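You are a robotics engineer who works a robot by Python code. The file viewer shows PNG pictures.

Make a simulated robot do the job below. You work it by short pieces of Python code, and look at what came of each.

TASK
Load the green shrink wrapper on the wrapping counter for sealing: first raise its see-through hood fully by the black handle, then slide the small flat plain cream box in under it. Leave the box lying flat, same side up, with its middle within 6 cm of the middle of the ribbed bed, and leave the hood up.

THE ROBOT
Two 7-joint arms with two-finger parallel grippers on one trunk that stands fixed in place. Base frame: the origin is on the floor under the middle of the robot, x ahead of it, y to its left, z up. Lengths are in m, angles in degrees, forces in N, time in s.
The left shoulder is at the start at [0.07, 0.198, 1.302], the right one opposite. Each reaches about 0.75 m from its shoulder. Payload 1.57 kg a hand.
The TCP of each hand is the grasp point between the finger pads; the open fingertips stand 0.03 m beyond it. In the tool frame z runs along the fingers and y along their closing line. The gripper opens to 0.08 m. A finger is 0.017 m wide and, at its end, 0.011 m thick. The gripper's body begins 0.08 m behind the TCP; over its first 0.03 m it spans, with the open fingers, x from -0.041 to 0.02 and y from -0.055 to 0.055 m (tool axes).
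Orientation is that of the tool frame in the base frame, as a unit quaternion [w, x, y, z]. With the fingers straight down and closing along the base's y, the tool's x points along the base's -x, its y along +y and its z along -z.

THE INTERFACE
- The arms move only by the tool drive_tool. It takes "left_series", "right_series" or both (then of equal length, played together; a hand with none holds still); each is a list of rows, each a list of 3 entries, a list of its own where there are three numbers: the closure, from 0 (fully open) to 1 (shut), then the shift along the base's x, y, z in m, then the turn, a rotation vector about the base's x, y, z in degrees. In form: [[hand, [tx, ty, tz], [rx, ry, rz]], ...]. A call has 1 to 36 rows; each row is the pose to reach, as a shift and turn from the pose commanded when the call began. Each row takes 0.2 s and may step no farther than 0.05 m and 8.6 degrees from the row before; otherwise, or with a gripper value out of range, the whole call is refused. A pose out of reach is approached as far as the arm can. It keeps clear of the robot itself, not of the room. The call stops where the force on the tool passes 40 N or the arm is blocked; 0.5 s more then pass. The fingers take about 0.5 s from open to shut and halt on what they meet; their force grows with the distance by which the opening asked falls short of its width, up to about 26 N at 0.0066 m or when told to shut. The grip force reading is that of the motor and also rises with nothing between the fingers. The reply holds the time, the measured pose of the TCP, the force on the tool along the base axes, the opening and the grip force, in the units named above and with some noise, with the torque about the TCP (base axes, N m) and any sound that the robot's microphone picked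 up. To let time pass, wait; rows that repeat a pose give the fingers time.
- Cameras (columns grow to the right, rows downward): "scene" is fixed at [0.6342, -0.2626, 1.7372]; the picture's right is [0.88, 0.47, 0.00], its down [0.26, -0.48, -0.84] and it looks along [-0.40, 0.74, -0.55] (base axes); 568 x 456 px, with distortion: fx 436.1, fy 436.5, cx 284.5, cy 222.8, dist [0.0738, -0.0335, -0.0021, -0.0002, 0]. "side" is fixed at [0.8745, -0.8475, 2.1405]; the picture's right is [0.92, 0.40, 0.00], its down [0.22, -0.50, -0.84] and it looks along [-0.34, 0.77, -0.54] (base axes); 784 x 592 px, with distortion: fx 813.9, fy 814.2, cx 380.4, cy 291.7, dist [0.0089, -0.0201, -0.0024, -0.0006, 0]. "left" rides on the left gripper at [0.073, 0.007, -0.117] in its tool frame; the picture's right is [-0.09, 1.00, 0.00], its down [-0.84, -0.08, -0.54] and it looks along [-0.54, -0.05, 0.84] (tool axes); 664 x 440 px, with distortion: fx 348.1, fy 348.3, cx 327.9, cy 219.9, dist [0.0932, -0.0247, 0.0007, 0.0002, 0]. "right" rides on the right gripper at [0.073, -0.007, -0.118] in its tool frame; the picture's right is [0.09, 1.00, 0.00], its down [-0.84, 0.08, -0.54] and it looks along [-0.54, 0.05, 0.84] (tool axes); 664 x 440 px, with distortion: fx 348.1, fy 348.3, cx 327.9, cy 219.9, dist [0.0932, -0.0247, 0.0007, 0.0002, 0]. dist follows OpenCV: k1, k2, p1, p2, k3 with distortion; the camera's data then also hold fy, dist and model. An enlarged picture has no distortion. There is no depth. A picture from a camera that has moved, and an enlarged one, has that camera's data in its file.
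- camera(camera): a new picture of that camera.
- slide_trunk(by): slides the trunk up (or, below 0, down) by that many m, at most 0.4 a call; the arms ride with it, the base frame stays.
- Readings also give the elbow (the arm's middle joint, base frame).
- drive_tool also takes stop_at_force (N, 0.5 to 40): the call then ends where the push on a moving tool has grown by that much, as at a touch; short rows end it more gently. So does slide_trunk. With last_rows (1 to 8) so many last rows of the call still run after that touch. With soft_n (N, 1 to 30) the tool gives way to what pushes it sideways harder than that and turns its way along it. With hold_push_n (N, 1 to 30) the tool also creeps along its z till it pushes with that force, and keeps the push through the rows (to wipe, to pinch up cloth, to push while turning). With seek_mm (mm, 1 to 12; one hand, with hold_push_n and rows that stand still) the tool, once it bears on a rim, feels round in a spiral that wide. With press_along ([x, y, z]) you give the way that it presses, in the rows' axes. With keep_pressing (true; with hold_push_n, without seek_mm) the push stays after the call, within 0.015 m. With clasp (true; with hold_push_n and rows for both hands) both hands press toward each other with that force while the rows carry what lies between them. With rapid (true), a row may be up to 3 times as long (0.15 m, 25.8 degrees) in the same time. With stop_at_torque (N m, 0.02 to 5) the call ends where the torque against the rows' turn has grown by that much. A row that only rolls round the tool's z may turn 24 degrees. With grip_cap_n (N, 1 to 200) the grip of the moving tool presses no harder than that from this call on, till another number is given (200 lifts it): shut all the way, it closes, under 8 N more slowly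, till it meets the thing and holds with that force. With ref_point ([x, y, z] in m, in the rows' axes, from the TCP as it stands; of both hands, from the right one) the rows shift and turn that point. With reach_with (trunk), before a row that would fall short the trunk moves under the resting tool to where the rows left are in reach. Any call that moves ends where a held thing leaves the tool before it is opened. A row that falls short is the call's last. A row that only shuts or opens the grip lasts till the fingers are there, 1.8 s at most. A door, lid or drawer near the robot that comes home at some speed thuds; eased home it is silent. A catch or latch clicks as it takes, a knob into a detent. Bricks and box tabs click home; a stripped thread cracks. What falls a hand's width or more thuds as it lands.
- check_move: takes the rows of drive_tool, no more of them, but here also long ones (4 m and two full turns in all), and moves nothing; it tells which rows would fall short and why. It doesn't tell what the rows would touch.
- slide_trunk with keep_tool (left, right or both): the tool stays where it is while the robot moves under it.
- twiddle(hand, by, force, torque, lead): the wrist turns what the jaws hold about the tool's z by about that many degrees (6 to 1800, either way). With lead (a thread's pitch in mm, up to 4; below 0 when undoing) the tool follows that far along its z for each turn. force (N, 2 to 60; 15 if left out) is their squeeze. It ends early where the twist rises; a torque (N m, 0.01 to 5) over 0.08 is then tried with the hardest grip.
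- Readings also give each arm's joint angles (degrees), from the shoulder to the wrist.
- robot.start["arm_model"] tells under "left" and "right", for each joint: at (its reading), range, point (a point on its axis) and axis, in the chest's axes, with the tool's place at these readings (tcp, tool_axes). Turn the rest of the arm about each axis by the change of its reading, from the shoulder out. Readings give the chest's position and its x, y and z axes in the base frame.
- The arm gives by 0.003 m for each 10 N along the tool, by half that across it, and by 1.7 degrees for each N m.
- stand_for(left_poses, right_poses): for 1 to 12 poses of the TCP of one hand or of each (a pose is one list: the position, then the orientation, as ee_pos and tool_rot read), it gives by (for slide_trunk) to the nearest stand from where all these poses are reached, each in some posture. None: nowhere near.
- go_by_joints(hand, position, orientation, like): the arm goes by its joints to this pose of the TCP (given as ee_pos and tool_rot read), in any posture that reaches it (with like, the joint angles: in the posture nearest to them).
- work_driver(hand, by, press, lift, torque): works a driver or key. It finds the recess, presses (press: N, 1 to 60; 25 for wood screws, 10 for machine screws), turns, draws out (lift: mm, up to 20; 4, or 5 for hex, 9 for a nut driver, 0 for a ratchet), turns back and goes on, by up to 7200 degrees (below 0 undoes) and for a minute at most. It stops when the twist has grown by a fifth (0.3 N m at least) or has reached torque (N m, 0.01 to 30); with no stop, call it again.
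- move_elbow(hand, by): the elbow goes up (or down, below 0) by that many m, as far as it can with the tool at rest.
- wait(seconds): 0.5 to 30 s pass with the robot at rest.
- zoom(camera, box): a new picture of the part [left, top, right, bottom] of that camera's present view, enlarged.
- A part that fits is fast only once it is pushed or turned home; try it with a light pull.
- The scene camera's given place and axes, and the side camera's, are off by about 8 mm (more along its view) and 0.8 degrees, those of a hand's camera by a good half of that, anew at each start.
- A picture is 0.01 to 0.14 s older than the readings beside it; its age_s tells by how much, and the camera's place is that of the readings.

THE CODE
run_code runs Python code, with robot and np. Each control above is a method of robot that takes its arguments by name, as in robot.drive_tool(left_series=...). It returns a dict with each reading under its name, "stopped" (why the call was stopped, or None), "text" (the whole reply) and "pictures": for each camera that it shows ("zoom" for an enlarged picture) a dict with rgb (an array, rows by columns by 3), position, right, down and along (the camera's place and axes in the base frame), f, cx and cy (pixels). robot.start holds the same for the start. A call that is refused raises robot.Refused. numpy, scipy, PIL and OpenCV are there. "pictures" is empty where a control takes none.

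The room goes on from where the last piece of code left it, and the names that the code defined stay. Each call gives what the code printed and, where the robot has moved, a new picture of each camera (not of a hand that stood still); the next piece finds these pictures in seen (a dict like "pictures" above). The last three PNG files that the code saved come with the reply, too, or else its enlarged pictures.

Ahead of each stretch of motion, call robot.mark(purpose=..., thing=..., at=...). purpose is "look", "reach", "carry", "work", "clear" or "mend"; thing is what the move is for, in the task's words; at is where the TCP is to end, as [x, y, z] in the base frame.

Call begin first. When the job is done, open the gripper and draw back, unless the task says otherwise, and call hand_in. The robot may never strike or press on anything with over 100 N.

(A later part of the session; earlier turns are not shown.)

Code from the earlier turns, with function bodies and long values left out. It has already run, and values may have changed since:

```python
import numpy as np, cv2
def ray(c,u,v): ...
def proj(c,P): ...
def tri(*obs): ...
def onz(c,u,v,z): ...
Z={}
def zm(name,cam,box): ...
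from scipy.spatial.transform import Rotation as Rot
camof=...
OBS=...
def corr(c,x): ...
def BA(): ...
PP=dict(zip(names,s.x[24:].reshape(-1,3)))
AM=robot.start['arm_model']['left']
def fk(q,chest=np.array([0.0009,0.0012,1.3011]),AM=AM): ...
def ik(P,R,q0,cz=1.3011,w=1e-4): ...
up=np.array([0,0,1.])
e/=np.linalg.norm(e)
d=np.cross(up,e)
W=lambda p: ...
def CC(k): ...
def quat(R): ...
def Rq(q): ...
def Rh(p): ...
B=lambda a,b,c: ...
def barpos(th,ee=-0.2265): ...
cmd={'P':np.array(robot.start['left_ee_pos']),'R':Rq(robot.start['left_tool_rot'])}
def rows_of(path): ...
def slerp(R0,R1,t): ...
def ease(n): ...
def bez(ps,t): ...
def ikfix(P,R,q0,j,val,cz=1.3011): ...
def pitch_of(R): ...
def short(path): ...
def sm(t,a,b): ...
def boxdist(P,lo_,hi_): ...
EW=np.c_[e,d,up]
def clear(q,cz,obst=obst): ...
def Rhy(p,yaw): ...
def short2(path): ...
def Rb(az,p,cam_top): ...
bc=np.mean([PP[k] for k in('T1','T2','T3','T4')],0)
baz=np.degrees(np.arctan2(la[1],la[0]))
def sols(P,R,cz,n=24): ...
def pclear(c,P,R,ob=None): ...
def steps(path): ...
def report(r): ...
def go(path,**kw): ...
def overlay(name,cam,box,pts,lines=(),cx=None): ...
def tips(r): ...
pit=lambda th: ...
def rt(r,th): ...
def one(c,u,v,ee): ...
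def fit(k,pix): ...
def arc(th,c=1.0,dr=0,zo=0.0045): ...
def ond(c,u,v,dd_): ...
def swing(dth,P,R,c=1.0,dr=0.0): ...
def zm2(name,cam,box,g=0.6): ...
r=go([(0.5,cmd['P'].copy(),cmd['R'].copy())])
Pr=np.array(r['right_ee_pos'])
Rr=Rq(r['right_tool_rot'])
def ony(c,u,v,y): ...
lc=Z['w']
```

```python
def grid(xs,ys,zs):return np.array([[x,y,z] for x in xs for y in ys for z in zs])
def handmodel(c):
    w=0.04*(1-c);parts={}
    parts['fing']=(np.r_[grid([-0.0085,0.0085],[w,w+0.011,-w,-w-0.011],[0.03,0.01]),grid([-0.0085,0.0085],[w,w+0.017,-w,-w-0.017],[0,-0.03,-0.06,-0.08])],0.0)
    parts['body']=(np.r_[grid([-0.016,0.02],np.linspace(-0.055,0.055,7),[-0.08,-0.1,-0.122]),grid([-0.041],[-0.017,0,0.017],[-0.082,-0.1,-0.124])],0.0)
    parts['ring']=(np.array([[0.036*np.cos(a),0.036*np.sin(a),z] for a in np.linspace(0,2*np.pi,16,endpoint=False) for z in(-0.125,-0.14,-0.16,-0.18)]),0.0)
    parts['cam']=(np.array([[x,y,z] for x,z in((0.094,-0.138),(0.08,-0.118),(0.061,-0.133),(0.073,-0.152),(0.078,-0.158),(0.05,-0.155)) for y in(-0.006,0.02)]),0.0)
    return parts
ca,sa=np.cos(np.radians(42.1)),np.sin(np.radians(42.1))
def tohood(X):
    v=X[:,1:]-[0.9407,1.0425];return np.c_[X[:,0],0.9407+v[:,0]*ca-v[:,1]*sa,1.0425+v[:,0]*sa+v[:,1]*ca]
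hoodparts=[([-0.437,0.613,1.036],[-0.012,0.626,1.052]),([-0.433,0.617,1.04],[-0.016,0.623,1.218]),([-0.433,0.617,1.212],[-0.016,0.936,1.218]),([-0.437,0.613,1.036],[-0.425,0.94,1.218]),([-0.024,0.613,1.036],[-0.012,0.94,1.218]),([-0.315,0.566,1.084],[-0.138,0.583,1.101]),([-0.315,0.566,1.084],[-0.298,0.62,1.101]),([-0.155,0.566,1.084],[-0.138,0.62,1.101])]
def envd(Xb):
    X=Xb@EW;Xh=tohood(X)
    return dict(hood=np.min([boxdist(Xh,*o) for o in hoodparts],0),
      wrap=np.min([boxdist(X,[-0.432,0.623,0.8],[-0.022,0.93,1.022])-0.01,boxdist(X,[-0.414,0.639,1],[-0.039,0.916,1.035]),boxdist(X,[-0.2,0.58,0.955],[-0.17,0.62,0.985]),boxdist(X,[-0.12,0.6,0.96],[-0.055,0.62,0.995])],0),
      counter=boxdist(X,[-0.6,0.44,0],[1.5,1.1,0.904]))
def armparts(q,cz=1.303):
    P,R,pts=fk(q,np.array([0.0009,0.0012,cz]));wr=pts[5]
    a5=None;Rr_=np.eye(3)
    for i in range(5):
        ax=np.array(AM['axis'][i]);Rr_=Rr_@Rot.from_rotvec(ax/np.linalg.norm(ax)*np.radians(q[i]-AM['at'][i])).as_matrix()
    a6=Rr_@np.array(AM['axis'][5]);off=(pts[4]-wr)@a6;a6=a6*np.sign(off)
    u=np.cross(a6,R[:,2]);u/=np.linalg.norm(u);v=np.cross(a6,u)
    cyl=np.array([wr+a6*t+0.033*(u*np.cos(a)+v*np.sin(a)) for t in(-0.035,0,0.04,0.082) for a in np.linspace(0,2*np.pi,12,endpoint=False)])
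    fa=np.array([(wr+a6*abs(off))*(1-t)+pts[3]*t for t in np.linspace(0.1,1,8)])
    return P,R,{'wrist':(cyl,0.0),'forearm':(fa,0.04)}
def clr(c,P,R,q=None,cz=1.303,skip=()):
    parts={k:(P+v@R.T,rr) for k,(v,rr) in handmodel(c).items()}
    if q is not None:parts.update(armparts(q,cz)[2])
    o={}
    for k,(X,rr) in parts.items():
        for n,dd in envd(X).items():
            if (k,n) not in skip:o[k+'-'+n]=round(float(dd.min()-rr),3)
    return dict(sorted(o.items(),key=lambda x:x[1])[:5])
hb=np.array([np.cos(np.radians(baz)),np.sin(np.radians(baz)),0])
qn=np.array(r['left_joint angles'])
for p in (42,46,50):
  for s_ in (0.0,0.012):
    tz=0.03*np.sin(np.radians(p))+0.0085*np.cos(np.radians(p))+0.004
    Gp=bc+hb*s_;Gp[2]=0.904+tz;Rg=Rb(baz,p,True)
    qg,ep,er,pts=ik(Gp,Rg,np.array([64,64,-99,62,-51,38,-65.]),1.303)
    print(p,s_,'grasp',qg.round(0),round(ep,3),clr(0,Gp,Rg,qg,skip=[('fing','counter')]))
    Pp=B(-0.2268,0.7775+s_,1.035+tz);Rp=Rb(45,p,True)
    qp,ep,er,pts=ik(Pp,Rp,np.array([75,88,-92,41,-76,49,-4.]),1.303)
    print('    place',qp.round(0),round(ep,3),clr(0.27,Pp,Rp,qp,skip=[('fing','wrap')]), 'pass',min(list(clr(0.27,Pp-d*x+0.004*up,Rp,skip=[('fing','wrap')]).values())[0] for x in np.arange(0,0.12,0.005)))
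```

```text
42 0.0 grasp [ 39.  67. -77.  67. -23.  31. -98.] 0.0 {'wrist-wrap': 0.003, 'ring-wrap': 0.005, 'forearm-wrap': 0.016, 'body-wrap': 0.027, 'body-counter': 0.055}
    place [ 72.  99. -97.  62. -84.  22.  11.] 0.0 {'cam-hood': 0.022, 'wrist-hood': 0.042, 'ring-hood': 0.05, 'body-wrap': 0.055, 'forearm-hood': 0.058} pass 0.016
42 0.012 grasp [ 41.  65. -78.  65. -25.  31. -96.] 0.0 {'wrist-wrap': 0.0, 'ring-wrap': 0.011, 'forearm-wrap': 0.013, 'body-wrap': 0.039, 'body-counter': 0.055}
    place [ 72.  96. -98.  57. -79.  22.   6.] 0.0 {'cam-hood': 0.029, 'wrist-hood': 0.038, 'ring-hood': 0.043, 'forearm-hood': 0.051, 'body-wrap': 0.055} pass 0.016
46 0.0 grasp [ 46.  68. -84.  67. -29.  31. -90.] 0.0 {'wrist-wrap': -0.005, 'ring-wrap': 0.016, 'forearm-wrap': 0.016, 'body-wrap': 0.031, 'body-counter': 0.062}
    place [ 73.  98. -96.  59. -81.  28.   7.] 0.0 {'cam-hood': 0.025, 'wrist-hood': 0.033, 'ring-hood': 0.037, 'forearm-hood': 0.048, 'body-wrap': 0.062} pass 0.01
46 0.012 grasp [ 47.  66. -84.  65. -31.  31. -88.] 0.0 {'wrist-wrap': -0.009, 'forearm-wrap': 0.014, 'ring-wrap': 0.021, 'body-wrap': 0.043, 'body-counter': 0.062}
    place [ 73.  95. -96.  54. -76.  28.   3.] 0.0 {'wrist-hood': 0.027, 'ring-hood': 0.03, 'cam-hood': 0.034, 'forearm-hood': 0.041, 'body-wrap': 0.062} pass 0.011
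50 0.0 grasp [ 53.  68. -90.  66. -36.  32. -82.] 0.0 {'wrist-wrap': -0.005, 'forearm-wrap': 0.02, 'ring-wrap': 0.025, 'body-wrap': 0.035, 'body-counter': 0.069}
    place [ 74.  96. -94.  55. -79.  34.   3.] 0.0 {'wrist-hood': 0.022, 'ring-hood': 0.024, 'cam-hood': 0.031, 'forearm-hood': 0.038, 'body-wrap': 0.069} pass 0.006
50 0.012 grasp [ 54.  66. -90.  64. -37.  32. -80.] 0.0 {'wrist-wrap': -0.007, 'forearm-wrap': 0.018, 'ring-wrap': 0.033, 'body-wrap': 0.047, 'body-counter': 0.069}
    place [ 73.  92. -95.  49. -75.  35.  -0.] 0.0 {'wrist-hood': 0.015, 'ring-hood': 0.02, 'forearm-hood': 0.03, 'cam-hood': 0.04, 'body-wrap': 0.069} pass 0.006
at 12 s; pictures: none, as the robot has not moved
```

```python
def simulate(path,q,skip=(),show=True,cz=1.303):
    worst=[]
    for c,P,R in path:
        q,ep,er,pts=ik(P,R,q,cz);cl=clr(c,P,R,q,cz,skip)
        k=list(cl)[0];worst.append(cl[k])
        if show:print(W(P),round(pitch_of(R)),q.round(0),round(ep,3),list(cl.items())[:2])
    return q,min(worst)
PG=74
Rg=Rb(baz,PG,False);Gp=bc.copy();Gp[2]=0.904+0.006+0.03*np.sin(np.radians(PG))+0.0085*np.cos(np.radians(PG))
preG=Gp-0.05*Rg[:,2]+0.02*up
P0,R0=cmd['P'].copy(),cmd['R'].copy()
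ctrl=[P0,P0-0.13*R0[:,2],B(-0.12,0.52,1.30),B(0.13,0.57,1.20),preG]
def resample(f,n,wR=0.25):
    ts=np.linspace(0,1,400);S=[f(t) for t in ts]
    ds=[0]+[np.hypot(np.linalg.norm(b[1]-a[1]),wR*Rot.from_matrix(b[2]@a[2].T).magnitude()) for a,b in zip(S,S[1:])]
    s=np.cumsum(ds);s/=s[-1]
    return [f(float(np.interp(u,s,ts))) for u in ease(n)]
f1=lambda t:(0.5*(1-sm(t,0.35,0.8)),bez(ctrl,t),slerp(R0,Rg,sm(t,0.12,0.95)))
path1=resample(f1,20);print(steps(path1))
q1,w=simulate(path1+[(0,Gp,Rg)],qn,skip=[('fing','counter')])
Rp0=Rb(45,PG,False);Pp0=B(-0.2268,0.688,1.035+Gp[2]-0.904)
ctrl2=[Gp,Gp+0.20*up+0.01*e,B(0.08,0.58,1.13),B(-0.2268,0.60,1.11),Pp0+0.012*up]
f2=lambda t:(1.0,bez(ctrl2,t),slerp(Rg,Rp0,sm(t,0.15,0.9)))
path2=resample(f2,20);print()
q2,w=simulate(path2,q1,skip=[('fing','counter')])
def slide(t,Pp0,p0=PG,p1=46,dend=0.7775,dz=0):
    R0_=Rb(45,p0,False);piv=Pp0+0.013*R0_[:,2]
    R=Rb(45,p0+(p1-p0)*sm(t,-0.15,0.85)*1.0 if False else p0+(p1-p0)*min(1,t/0.8),False)
    pv=piv+d*(dend-Pp0@d)*t**1.3+dz*up*min(1,t/0.8)
    return (1.0,pv-0.013*R[:,2],R)
path3=[slide(t,Pp0) for t in ease(12)];print()
q3,w=simulate(path3,q2,skip=[('fing','wrap')])
print(short2(path1[1::2]+[(0,Gp,Rg)]+path2[1::2]+path3))
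```

```text
[np.float64(0.03569802443711363), np.float64(4.725048326689585)]
[-0.2189  0.6833  1.3419] 42 [111. 110. -74. 107.  64. -88. -57.] 0.0 [('fing-hood', 0.011), ('body-hood', 0.097)]
[-0.2146  0.6636  1.3527] 42 [112. 111. -72. 111.  65. -92. -56.] 0.0 [('fing-hood', 0.011), ('body-hood', 0.119)]
[-0.2037  0.64    1.3582] 42 [113. 112. -70. 117.  66. -96. -53.] 0.0 [('fing-hood', 0.03), ('body-hood', 0.14)]
[-0.186   0.618   1.3553] 45 [ 114.  113.  -69.  122.   69. -100.  -48.] 0.0 [('fing-hood', 0.043), ('body-hood', 0.153)]
[-0.1641  0.6008  1.3459] 48 [ 114.  112.  -69.  125.   73. -103.  -43.] 0.0 [('fing-hood', 0.051), ('body-hood', 0.155)]
[-0.1399  0.5878  1.3324] 52 [ 114.  111.  -70.  128.   77. -106.  -37.] 0.0 [('fing-hood', 0.06), ('body-hood', 0.15)]
[-0.1142  0.5784  1.3163] 56 [ 113.  109.  -72.  129.   80. -106.  -31.] 0.0 [('fing-hood', 0.072), ('body-hood', 0.141)]
[-0.0873  0.5718  1.298 ] 60 [ 112.  106.  -74.  130.   84. -106.  -26.] 0.0 [('fing-hood', 0.082), ('body-hood', 0.131)]
[-0.0598  0.5677  1.278 ] 64 [ 111.  104.  -76.  129.   86. -104.  -21.] 0.0 [('fing-hood', 0.079), ('body-hood', 0.125)]
[-0.0322  0.5659  1.2565] 67 [ 109.  101.  -79.  128.   88. -101.  -16.] 0.0 [('fing-hood', 0.079), ('body-hood', 0.126)]
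[-0.005   0.566   1.2336] 70 [107.  97. -81. 126.  90. -97. -13.] 0.0 [('fing-hood', 0.08), ('body-hood', 0.117)]
[0.0212 0.5679 1.2095] 72 [104.  93. -84. 123.  91. -93. -11.] 0.0 [('fing-hood', 0.082), ('body-hood', 0.098)]
[0.0457 0.5713 1.1841] 74 [102.  90. -87. 119.  91. -88. -10.] 0.0 [('fing-hood', 0.084), ('body-hood', 0.084)]
[0.0679 0.5759 1.1575] 74 [ 99.  86. -89. 115.  92. -83. -10.] 0.0 [('body-hood', 0.082), ('fing-hood', 0.087)]
[0.0869 0.5815 1.1301] 75 [ 96.  82. -91. 111.  92. -79. -10.] 0.0 [('body-hood', 0.082), ('fing-hood', 0.102)]
[0.102  0.5876 1.1024] 74 [ 93.  78. -93. 106.  92. -74. -11.] 0.0 [('body-hood', 0.092), ('wrist-hood', 0.096)]
[0.1126 0.5937 1.0751] 74 [ 90.  75. -95. 102.  92. -70. -12.] 0.0 [('wrist-hood', 0.088), ('ring-hood', 0.095)]
[0.1187 0.5994 1.0497] 74 [ 87.  72. -96.  98.  92. -66. -14.] 0.0 [('wrist-hood', 0.083), ('ring-hood', 0.101)]
[0.1212 0.6041 1.0274] 74 [ 85.  70. -97.  95.  91. -63. -15.] 0.0 [('wrist-hood', 0.08), ('cam-wrap', 0.093)]
[0.1213 0.6078 1.0092] 74 [ 83.  68. -98.  93.  91. -60. -16.] 0.0 [('cam-wrap', 0.075), ('wrist-hood', 0.081)]
[0.135  0.6092 0.9412] 74 [  76.   60. -100.   83.   90.  -51.  -17.] 0.0 [('cam-wrap', 0.028), ('ring-wrap', 0.085)]

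[0.1357 0.6091 0.9606] 74 [  78.   62. -100.   86.   90.  -54.  -16.] 0.0 [('cam-wrap', 0.044), ('ring-wrap', 0.093)]
[0.1356 0.6087 0.9845] 74 [ 80.  64. -99.  89.  91. -57. -16.] 0.0 [('cam-wrap', 0.062), ('wrist-hood', 0.099)]
[0.1335 0.6076 1.0124] 74 [ 83.  66. -97.  92.  91. -61. -15.] 0.0 [('cam-wrap', 0.083), ('wrist-hood', 0.087)]
[0.1265 0.6058 1.0431] 74 [ 86.  69. -96.  95.  92. -65. -14.] 0.0 [('wrist-hood', 0.081), ('ring-hood', 0.105)]
[0.112  0.6033 1.0705] 74 [ 89.  74. -94. 100.  92. -69. -10.] 0.0 [('wrist-hood', 0.081), ('ring-hood', 0.09)]
[0.0927 0.6013 1.0885] 74 [ 91.  78. -93. 104.  91. -72.  -4.] 0.0 [('wrist-hood', 0.083), ('ring-hood', 0.084)]
[0.0713 0.6001 1.0997] 74 [ 92.  83. -93. 109.  89. -73.   3.] 0.0 [('body-hood', 0.076), ('ring-hood', 0.082)]
[0.0483 0.5997 1.1067] 74 [ 93.  88. -92. 112.  88. -74.  10.] 0.0 [('body-hood', 0.064), ('fing-wrap', 0.075)]
[0.0242 0.6    1.1111] 74 [ 93.  92. -92. 115.  86. -75.  16.] 0.0 [('fing-wrap', 0.062), ('body-hood', 0.065)]
[-0.001   0.6012  1.1135] 74 [ 93.  96. -92. 117.  84. -76.  22.] 0.0 [('fing-wrap', 0.053), ('body-hood', 0.07)]
[-0.027   0.6031  1.1143] 74 [ 93. 100. -92. 119.  83. -77.  27.] 0.0 [('fing-wrap', 0.053), ('body-hood', 0.074)]
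[-0.0536  0.606   1.1141] 74 [ 93. 104. -92. 119.  82. -77.  32.] 0.0 [('fing-wrap', 0.052), ('body-hood', 0.075)]
[-0.0804  0.6099  1.1128] 74 [ 92. 107. -92. 119.  81. -78.  35.] 0.0 [('fing-wrap', 0.05), ('body-hood', 0.073)]
[-0.1072  0.615   1.1108] 74 [ 92. 109. -92. 118.  80. -78.  38.] 0.0 [('fing-wrap', 0.048), ('body-hood', 0.07)]
[-0.1337  0.6214  1.108 ] 74 [ 92. 111. -92. 116.  79. -78.  40.] 0.0 [('fing-wrap', 0.045), ('body-hood', 0.066)]
[-0.1594  0.6294  1.1046] 74 [ 92. 112. -93. 113.  79. -77.  41.] 0.0 [('fing-wrap', 0.039), ('body-hood', 0.061)]
[-0.184   0.6397  1.1005] 74 [ 92. 112. -93. 108.  79. -76.  40.] 0.0 [('fing-wrap', 0.034), ('body-hood', 0.055)]
[-0.2062  0.6532  1.0954] 74 [ 91. 111. -94. 102.  79. -75.  38.] 0.0 [('fing-wrap', 0.029), ('body-hood', 0.047)]
[-0.2218  0.6703  1.0896] 74 [ 91. 108. -95.  95.  80. -73.  34.] 0.0 [('fing-wrap', 0.023), ('ring-hood', 0.033)]
[-0.2268  0.688   1.0842] 74 [ 91. 104. -96.  89.  82. -72.  31.] 0.0 [('ring-hood', 0.017), ('fing-wrap', 0.018)]

[-0.2268  0.6895  1.0721] 72 [ 91. 105. -98.  90.  80. -67.  32.] 0.0 [('ring-hood', 0.025), ('wrist-hood', 0.025)]
[-0.2268  0.6928  1.0719] 70 [ 90. 106. -99.  92.  79. -64.  33.] 0.0 [('ring-hood', 0.029), ('wrist-hood', 0.029)]
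[-0.2268  0.6978  1.0716] 67 [  90.  107. -100.   93.   76.  -61.   35.] 0.0 [('wrist-hood', 0.033), ('ring-hood', 0.034)]
[-0.2268  0.7042  1.0713] 64 [  90.  108. -101.   94.   73.  -57.   37.] 0.0 [('wrist-hood', 0.036), ('ring-hood', 0.038)]
[-0.2268  0.712   1.071 ] 60 [  90.  109. -102.   95.   70.  -53.   40.] 0.0 [('wrist-hood', 0.039), ('ring-hood', 0.042)]
[-0.2268  0.7208  1.0705] 56 [  89.  109. -104.   95.   66.  -48.   42.] 0.0 [('wrist-hood', 0.042), ('ring-hood', 0.045)]
[-0.2268  0.7302  1.07  ] 53 [  89.  109. -107.   95.   62.  -43.   46.] 0.0 [('wrist-hood', 0.044), ('ring-hood', 0.048)]
[-0.2268  0.7398  1.0696] 49 [  89.  109. -109.   94.   57.  -39.   50.] 0.0 [('wrist-hood', 0.047), ('ring-hood', 0.051)]
[-0.2268  0.7492  1.0691] 46 [  90.  108. -112.   92.   52.  -34.   55.] 0.0 [('wrist-hood', 0.049), ('ring-hood', 0.054)]
[-0.2268  0.7583  1.069 ] 46 [  90.  106. -112.   90.   53.  -34.   54.] 0.0 [('wrist-hood', 0.041), ('ring-hood', 0.048)]
[-0.2268  0.7661  1.069 ] 46 [  90.  104. -112.   87.   55.  -33.   52.] 0.0 [('wrist-hood', 0.034), ('ring-hood', 0.043)]
[-0.2268  0.7721  1.069 ] 46 [  90.  102. -112.   85.   56.  -33.   51.] 0.0 [('wrist-hood', 0.029), ('ring-hood', 0.039)]
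every row is in reach
at 12 s; pictures: scene, side
```

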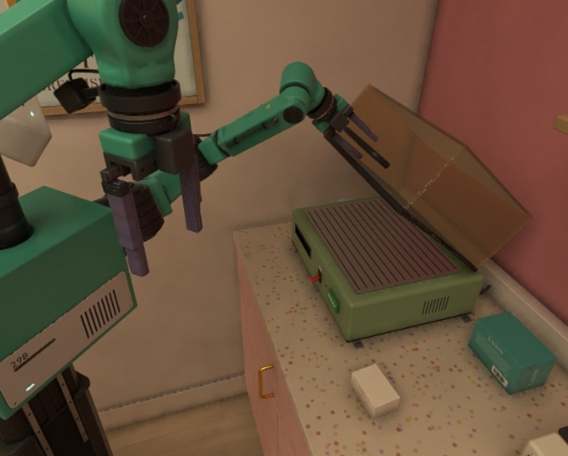

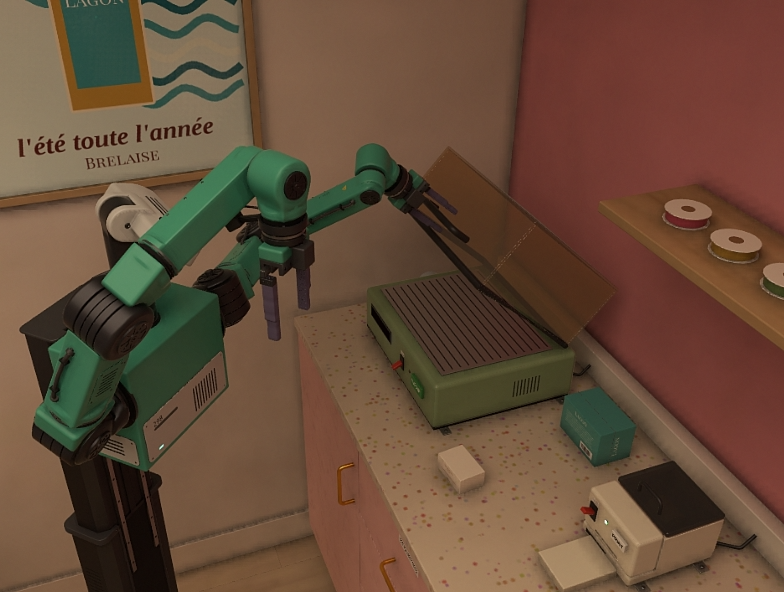

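```python
robot.mark(purpose='reach',thing='small flat cream box',at=[float(x) for x in Gp])
path1=resample(f1,17);print(steps(path1))
r=go(path1)
TT=[PP[k] for k in('T1','T2','T3','T4')]
overlay('p','left',[180,60,480,330],TT,[(TT[i],TT[(i+1)%4]) for i in range(4)])
zm('t','side',[330,60,660,400]);
```

```text
[np.float64(0.041969851678267917), np.float64(5.540099368987262)]
stopped: None t 17.0
W [0.1202 0.6127 1.0056] err [-0.001   0.0049 -0.0036] rot err 0.38 pitch 73.8
F(e,d,z) [-0.3539 -0.4947 -0.2   ] T [ 0.0071 -0.0212 -0.04  ] open 0.0795 grip 0.1
q [85.2, 68.9, -100.7, 93.6, 91.2, -59.2, -15.5] elbow [0.1814, 0.4204, 1.2871] chest [0.0026, 0.0017, 1.3029]
at 17 s; pictures: scene, left, side, p.png, t.png
```

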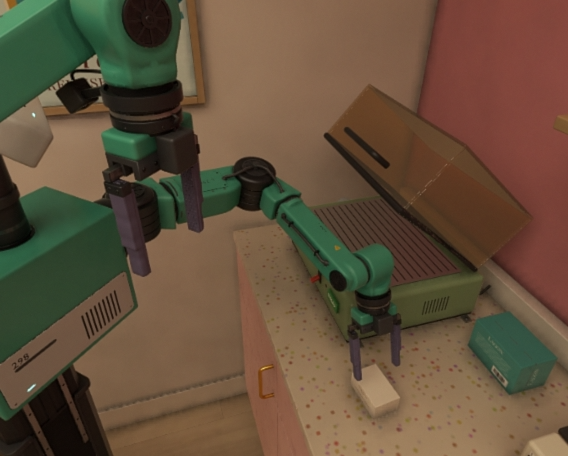

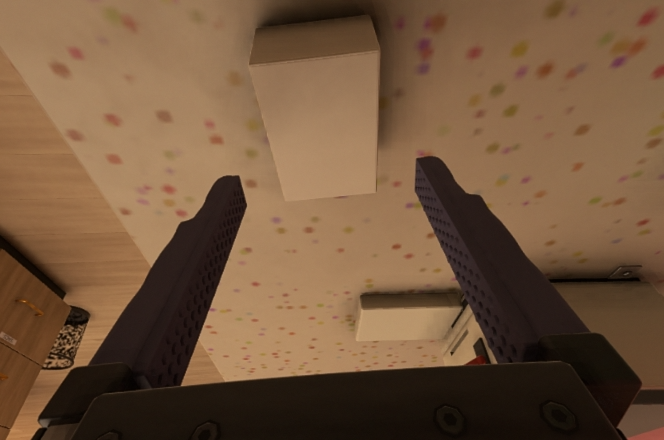

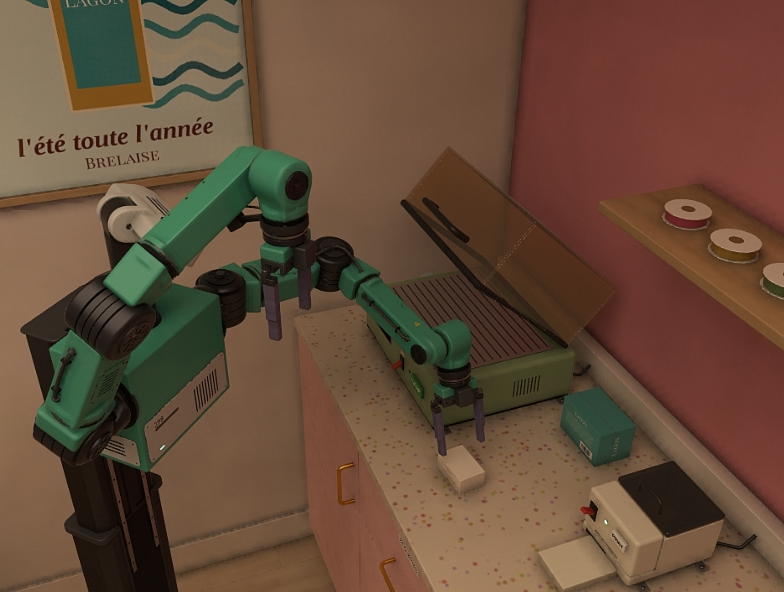

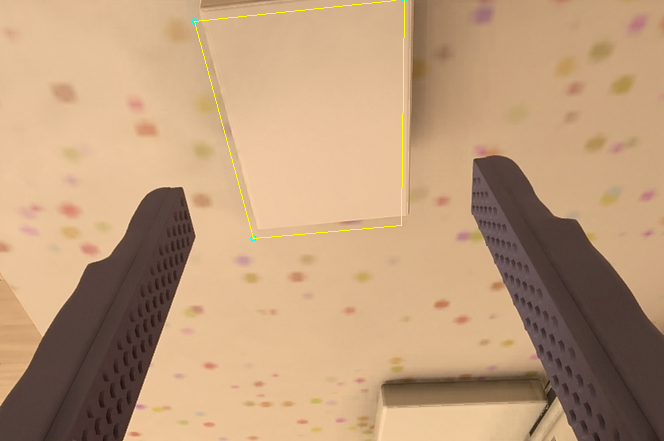

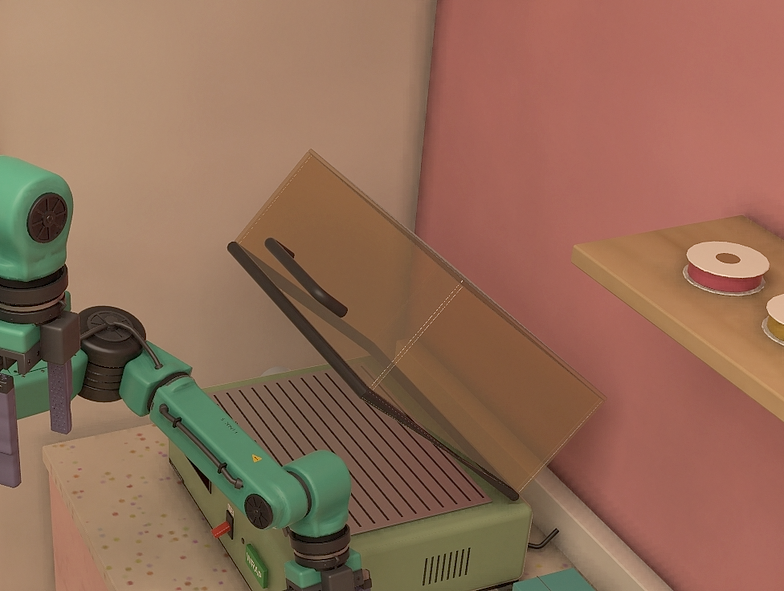

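```python
cmd['P'],cmd['R']=np.array(r['left_ee_pos']),Rq(r['left_tool_rot'])
c_=zm('p','left',[220,0,420,220])
uv=dict(T1=(250,65),T2=(380,49),T3=(376,192),T4=(285,201))
L_=seen['left']
for z in (0.940,0.9428,0.946):
    X=[onz(L_,*uv[k],z) for k in uv];print(z,W(np.mean(X,0)),[round(np.linalg.norm(X[i]-X[(i+1)%4]),4) for i in range(4)],np.degrees(np.arctan2(*(X[3]-X[0]+X[2]-X[1])[1::-1])))
for k in uv:
    P,er=tri((L_,*uv[k]),(CC('d'),*OBS[k]['d']),(CC('e'),*OBS[k]['e']));print(k,W(P),W(PP[k]),np.round(er,4))
print('bottom',W(onz(L_,256,28,0.904)),W(onz(L_,370,15,0.904)))
```

```text
0.94 [0.1322 0.6115 0.94  ] [np.float64(0.0587), np.float64(0.0883), np.float64(0.0592), np.float64(0.0885)] -39.23929376551984
0.9428 [0.1302 0.6114 0.9428] [np.float64(0.0577), np.float64(0.0868), np.float64(0.0582), np.float64(0.0869)] -39.239293765519825
0.946 [0.1279 0.6113 0.946 ] [np.float64(0.0565), np.float64(0.085), np.float64(0.057), np.float64(0.0851)] -39.23929376551986
T1 [0.0917 0.5771 0.9396] [0.094  0.5757 0.9428] [0.0008 0.0004 0.0007]
T2 [0.0851 0.6359 0.9387] [0.088  0.6338 0.9425] [0.0005 0.0002 0.0004]
T3 [0.1733 0.6449 0.939 ] [0.1759 0.6427 0.9427] [0.0006 0.0003 0.0006]
T4 [0.1798 0.5862 0.94  ] [0.182  0.5847 0.943 ] [0.0003 0.0004 0.0005]
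bottom [0.0901 0.5774 0.904 ] [0.0839 0.6354 0.904 ]
at 17 s; pictures: p.png
```

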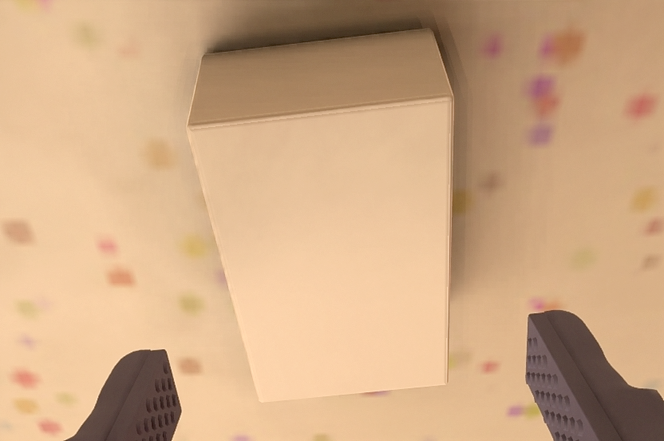

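```python
bc=B(0.1322,0.611,0.939);Gp=bc-0.003*hb
P0,R0=cmd['P'].copy(),cmd['R'].copy()
path=[(0.0,P0+(Gp-P0)*t,slerp(R0,Rg,t)) for t in ease(5)]+[(1.0,Gp,Rg)]
print(clr(0,Gp,Rg,skip=[('fing','counter')]))
robot.mark(purpose='reach',thing='small flat cream box',at=[float(x) for x in Gp])
r=go(path,grip_cap_n=8)
zm('t','side',[390,370,540,520]);
```

```text
{'cam-wrap': 0.022, 'ring-wrap': 0.078, 'body-wrap': 0.087, 'fing-wrap': 0.105, 'body-counter': 0.106}
stopped: None t 20.4
W [0.1301 0.6108 0.9379] err [ 0.0009  0.0001 -0.0011] rot err 0.3 pitch 74.2
F(e,d,z) [-0.4248 -0.7068  0.3   ] T [ 0.0142  0.099  -0.01  ] open 0.0593 grip 7.0
q [76.6, 61.5, -101.7, 84.5, 90.5, -50.8, -17.2] elbow [0.2083, 0.4048, 1.2687] chest [0.0025, 0.0017, 1.3029]
at 20 s; pictures: scene, left, side, t.png
```

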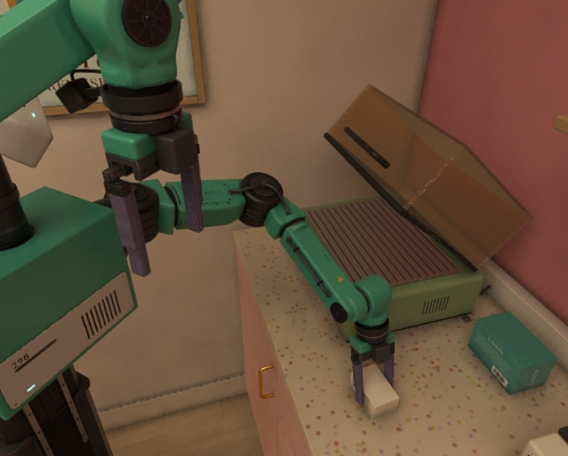

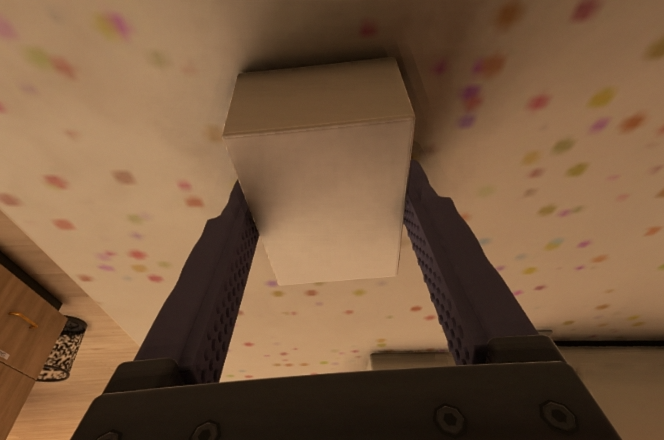

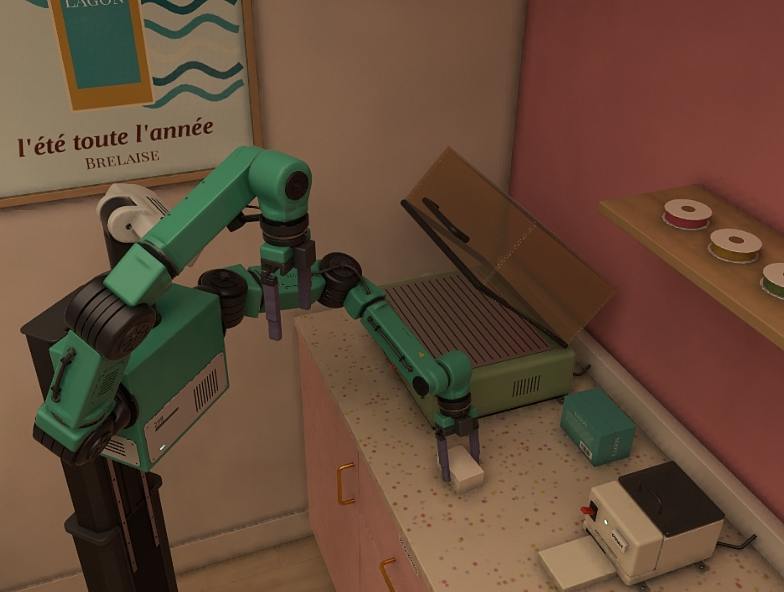

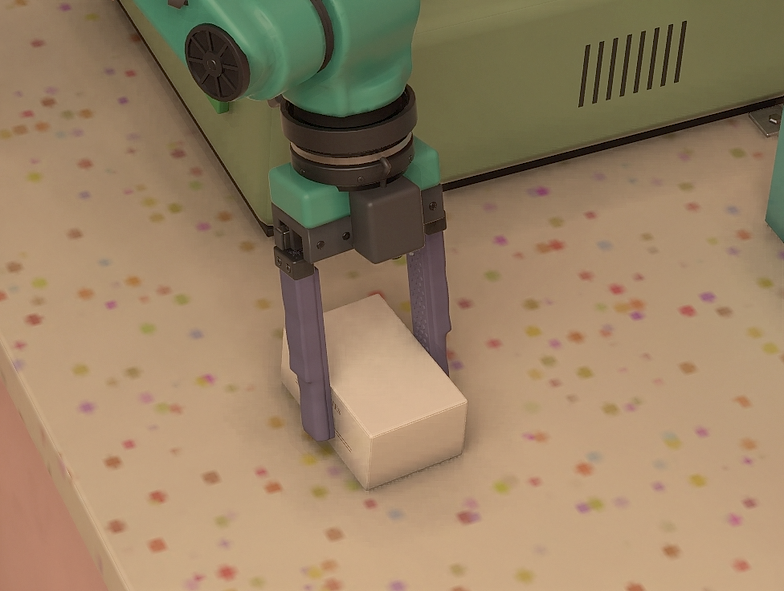

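```python
Pp0=B(-0.2268,0.686,1.069)
ctrl2=[Gp,Gp+0.19*up+0.01*e,B(0.08,0.58,1.125),B(-0.2268,0.60,1.11),Pp0+0.010*up]
f2=lambda t:(1.0,bez(ctrl2,t),slerp(Rg,Rp0,sm(t,0.15,0.9)))
path2=resample(f2,21);print(steps(path2),short2(path2))
q2,w=simulate(path2,np.array(r['left_joint angles']),skip=[('fing','counter'),('fing','wrap')],show=False);print(w)
robot.mark(purpose='carry',thing='small flat cream box, to the front of the ribbed bed',at=[float(x) for x in Pp0])
r=go(path2)
zm('t','side',[370,190,530,370]);zm('u','scene',[290,130,450,310]);camof['u']='scene'
```

```text
[np.float64(0.029489814752492002), np.float64(7.338111913603315)] every row is in reach
0.022
stopped: None t 25.1
W [-0.2255  0.6869  1.0791] err [0.0013 0.0009 0.0001] rot err 0.13 pitch 74.1
F(e,d,z) [-0.3538 -0.3533 -0.2   ] T [-0.     -0.0141 -0.02  ] open 0.0593 grip 6.4
q [90.6, 105.7, -95.4, 90.6, 81.4, -71.4, 31.5] elbow [0.03, 0.4449, 1.2995] chest [0.0021, 0.002, 1.3016]
at 25 s; pictures: scene, left, side, t.png, u.png
```

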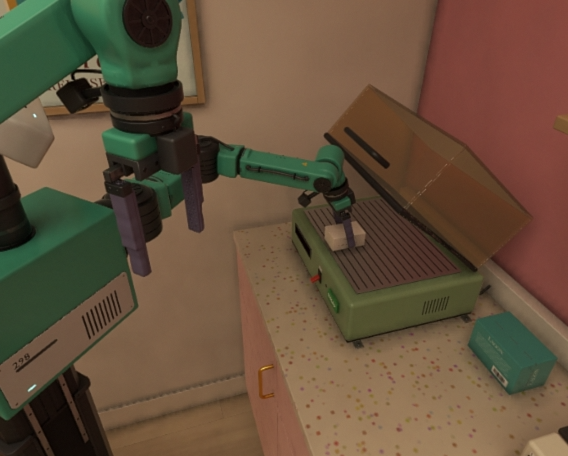

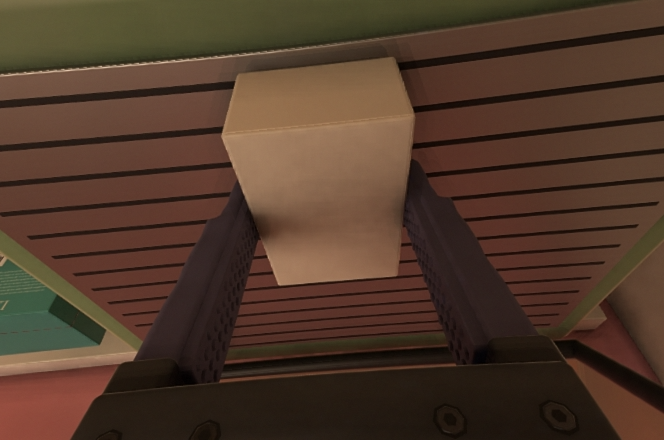

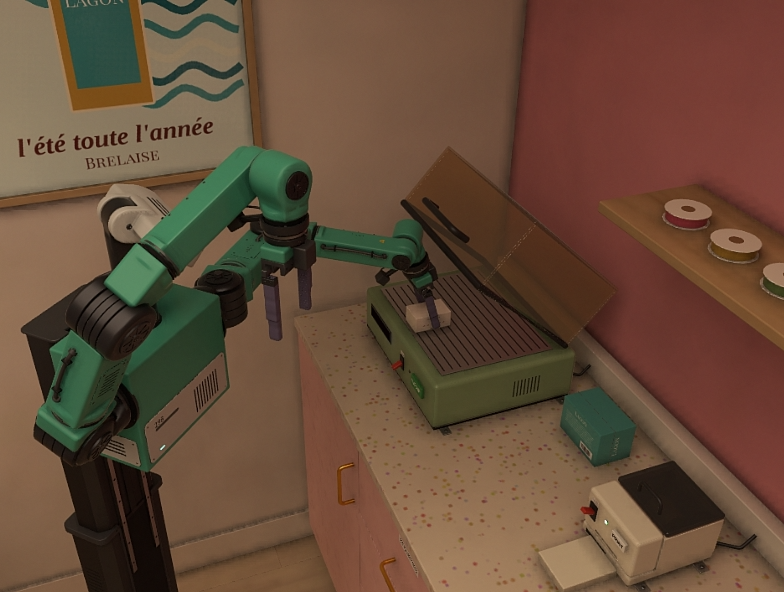

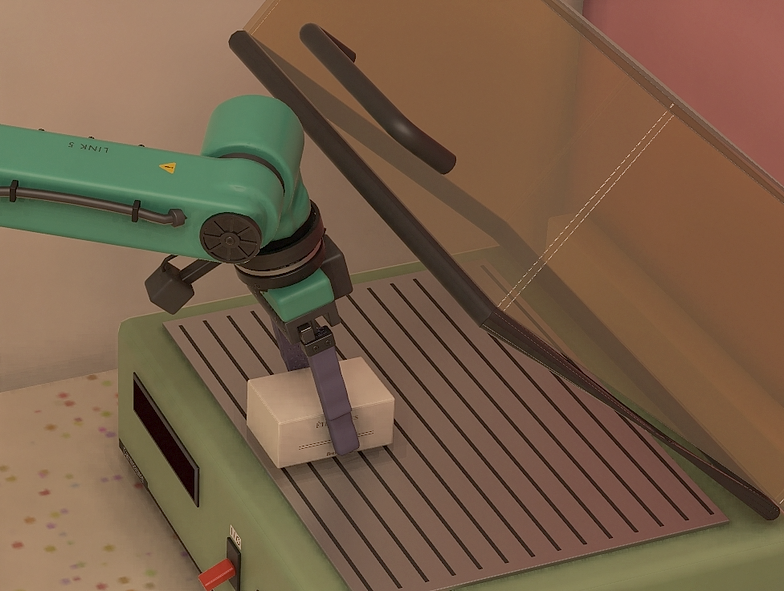

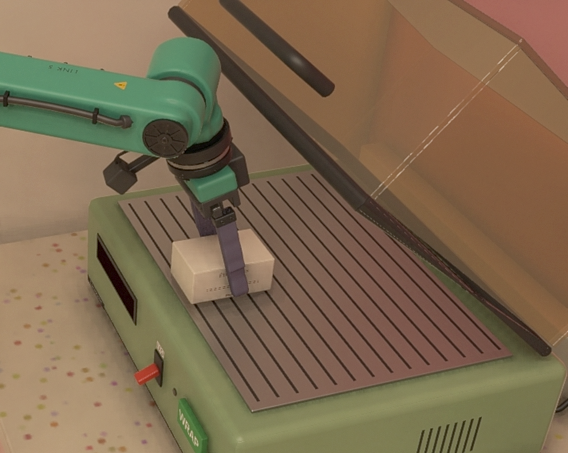

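```python
P0=cmd['P'].copy()
path=[(1.0,P0-up*z+d*min(z,0.006)*0.5,Rp0) for z in (0.003,0.006,0.008,0.0095,0.011,0.0125,0.014,0.0155)]
r=go(path,stop_at_force=2.5)
zm('t','side',[385,270,485,360]);
```

```text
time_s: 26.4
left_ee_pos: [0.3271, 0.6477, 1.0735]
left_tool_rot: [0.128, -0.378, 0.915, 0.053]
left_contact_force: [0.5, -0.1, -0.4]
left_ft_torque: [-0.05, -0.01, 0.01]
left_gripper_width: 0.0593
left_grip_force: 6.8
left_joint angles: [90.0, 104.9, -96.3, 89.3, 81.8, -69.8, 31.2]
left_elbow: [0.0378, 0.448, 1.2983]
right_ee_pos: [0.3298, 0.0273, 1.4599]
right_tool_rot: [-0.002, 0.0, 1.0, -0.001]
right_contact_force: [0.1, -1.1, 0.0]
right_ft_torque: [0.03, 0.0, -0.01]
right_gripper_width: 0.08
right_grip_force: 0.0
right_joint angles: [154.7, 3.7, -95.7, 63.0, 151.6, -115.0, 70.8]
right_elbow: [0.1836, -0.1864, 1.5281]
left joints allow a turn about the tool's z of: [200.0, -140.0]
trunk travel left (down, up): [-0.875, 0.065]
chest position: [0.002, 0.0017, 1.3017]
chest axes: [[1.0, 0.0, -0.0015], [0.0, 1.0, -0.0019], [0.0015, 0.0019, 1.0]]
stops so far: 1, the hardest at 47 N
stopped in row 4 (left hand): the force on the tool changed by as much as was asked; the commanded pose now lies on the row's line, as far along as the tool got
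stopped: stopped in row 4 (left hand): the force on the tool changed by as much as was asked; the commanded pose now lies on the row's line, as far along as the tool got t 26.4
W [-0.2262  0.6895  1.0735] err [0. 0. 0.] rot err 0.0 pitch 74.1
F(e,d,z) [ 0.4245  0.2825 -0.4   ] T [-0.0283 -0.0424  0.01  ] open 0.0593 grip 6.8
q [90.0, 104.9, -96.3, 89.3, 81.8, -69.8, 31.2] elbow [0.0378, 0.448, 1.2983] chest [0.002, 0.0017, 1.3017]
at 26 s; pictures: scene, left, side, t.png
```

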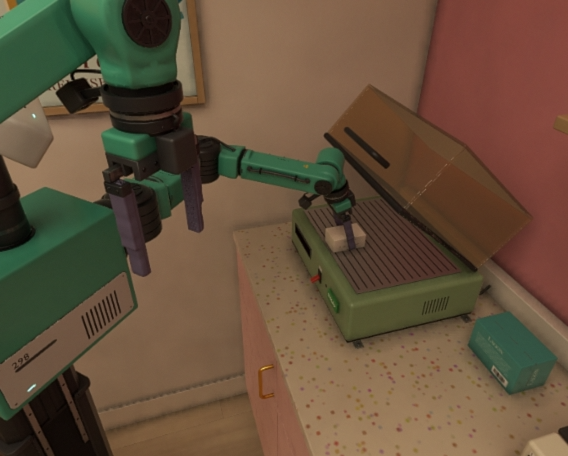

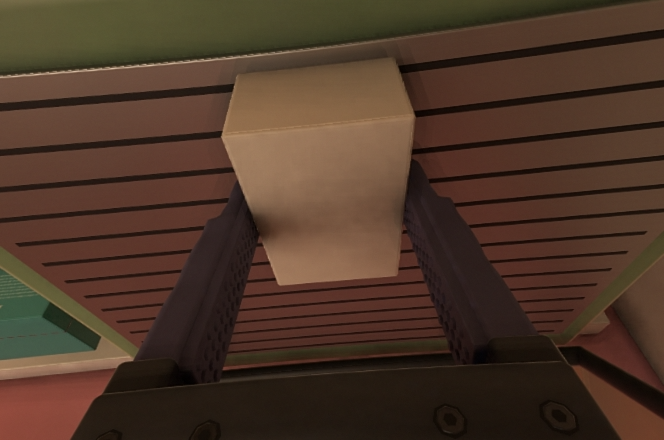

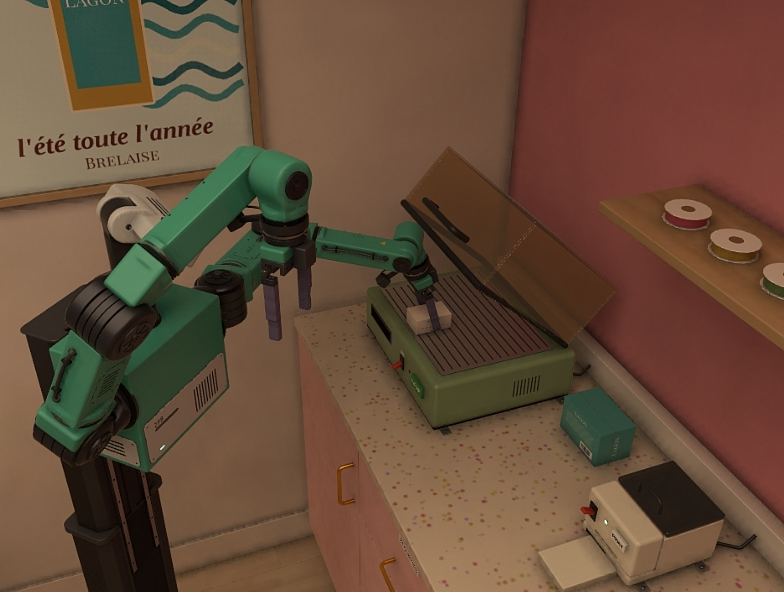

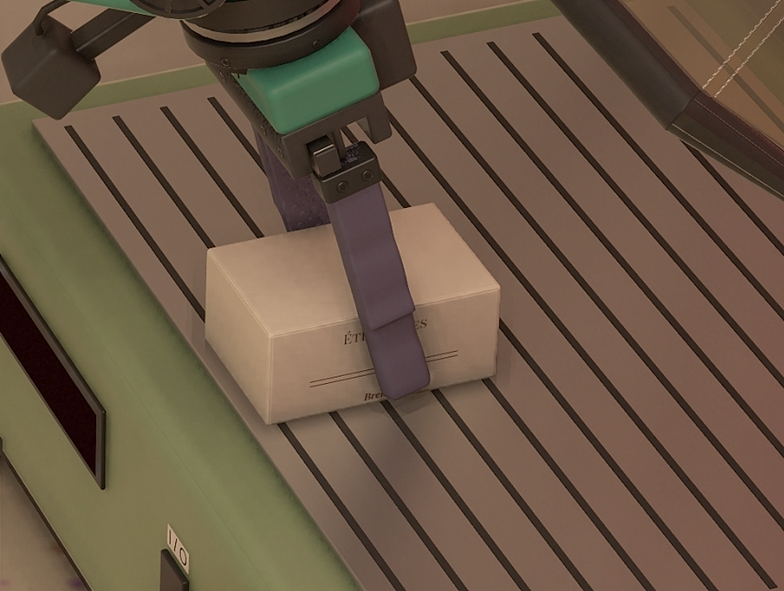

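```python
L_=seen['left'];camof['t']='side';S_=CC('t')
zm('p','left',[0,20,330,300]);zm('q','left',[334,0,664,300])
# box corners: side zoom and hand camera
for n,a_,b_ in (('bottom near right',(267,423),(238,73)),('top near right',(271,337),(223,135)),('bottom near left',(206,339),(395,57)),('top near left',(208,250),(415,114)),('top far right',(501,286),(277,285)),('top far left',(434,203),(398,275))):
    P,er=tri((S_,*a_),(L_,*b_));print(n,W(P),np.round(er,4))
# rib lines in the hand camera, for trial bed heights
g=L_['rgb'].astype(float).sum(2)
for col in (120,180,480,540):
    v=g[:260,col-1:col+2].mean(1);from scipy.signal import find_peaks
    pk,_=find_peaks(-v,prominence=25);pk=[p for p in pk if p>(85 if col<300 else 35)][:5]
    for z in (1.030,1.034,1.038):print(col,z,np.round([W(onz(L_,col,p,z))[1] for p in pk],4))
```

```text
bottom near right [-0.1981  0.6464  1.0347] [0.0008 0.0008]
top near right [-0.1982  0.6471  1.0721] [0.0012 0.0012]
bottom near left [-0.2573  0.6473  1.0325] [0.0008 0.0008]
top near left [-0.2575  0.6471  1.0714] [0.0006 0.0006]
top far right [-0.1973  0.7352  1.0736] [0.0009 0.0009]
top far left [-0.2573  0.7361  1.072 ] [0.001 0.001]
120 1.03 [0.6566 0.6771 0.6965 0.7178 0.7381]
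120 1.034 [0.6545 0.6744 0.6933 0.7139 0.7336]
120 1.038 [0.6524 0.6718 0.69   0.71   0.7291]
180 1.03 [0.6563 0.6768 0.6975 0.7183 0.7387]
180 1.034 [0.6543 0.6741 0.6942 0.7144 0.7342]
180 1.038 [0.6522 0.6715 0.6909 0.7105 0.7297]
480 1.03 [0.6526 0.6734 0.694  0.7145 0.7342]
480 1.034 [0.6506 0.6708 0.6909 0.7107 0.7298]
480 1.038 [0.6487 0.6683 0.6877 0.707  0.7255]
540 1.03 [0.6525 0.6729 0.6935 0.7134 0.734 ]
540 1.034 [0.6505 0.6703 0.6903 0.7097 0.7297]
540 1.038 [0.6486 0.6678 0.6872 0.7059 0.7253]
at 26 s; pictures: p.png, q.png
```

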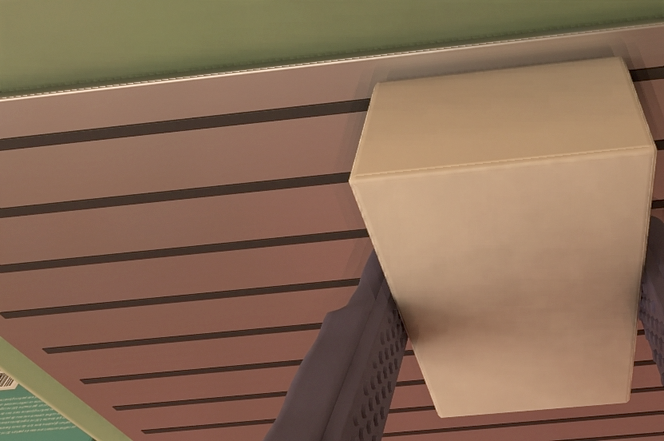

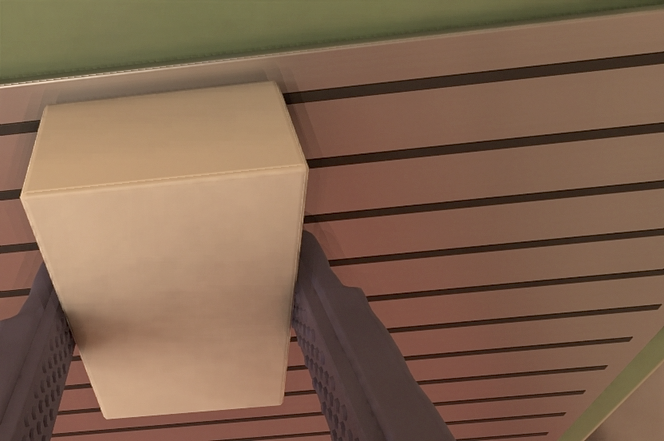

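```python
P0,R0=cmd['P'].copy(),cmd['R'].copy();piv=P0+0.016*R0[:,2];R46=Rb(45,46,False)
def slide2(t):
    u=min(1,t/0.85);R=slerp(R0,R46,u)
    pv=piv+d*0.0865*t**1.3-up*(0.001*min(1,t/0.1)+0.002*u)
    return (1.0,pv-0.016*R[:,2],R)
path3=[slide2(t) for t in ease(12)];print(steps(path3),short2(path3))
q3,w=simulate(path3,np.array(r['left_joint angles']),skip=[('fing','wrap')],show=False);print('clearance',w)
robot.mark(purpose='carry',thing='small flat cream box, slid under the hood to the middle of the ribbed bed',at=[float(x) for x in path3[-1][1]])
r=go(path3)
zm('t','side',[405,255,515,355]);zm('u','scene',[290,130,450,310]);
```

```text
[np.float64(0.009210212346289388), np.float64(3.4205951838753132)] every row is in reach
clearance 0.023
stopped: None t 29.1
W [-0.2253  0.7679  1.0677] err [ 0.0009 -0.0013  0.0011] rot err 0.11 pitch 46.0
F(e,d,z) [ 0.4226 -2.2631  4.5   ] T [-0.0495 -0.007  -0.03  ] open 0.0593 grip 7.3
q [86.5, 104.0, -109.1, 87.5, 54.8, -32.6, 53.4] elbow [0.0343, 0.4464, 1.2934] chest [0.0012, 0.0003, 1.3025]
at 29 s; pictures: scene, left, side, t.png, u.png
```

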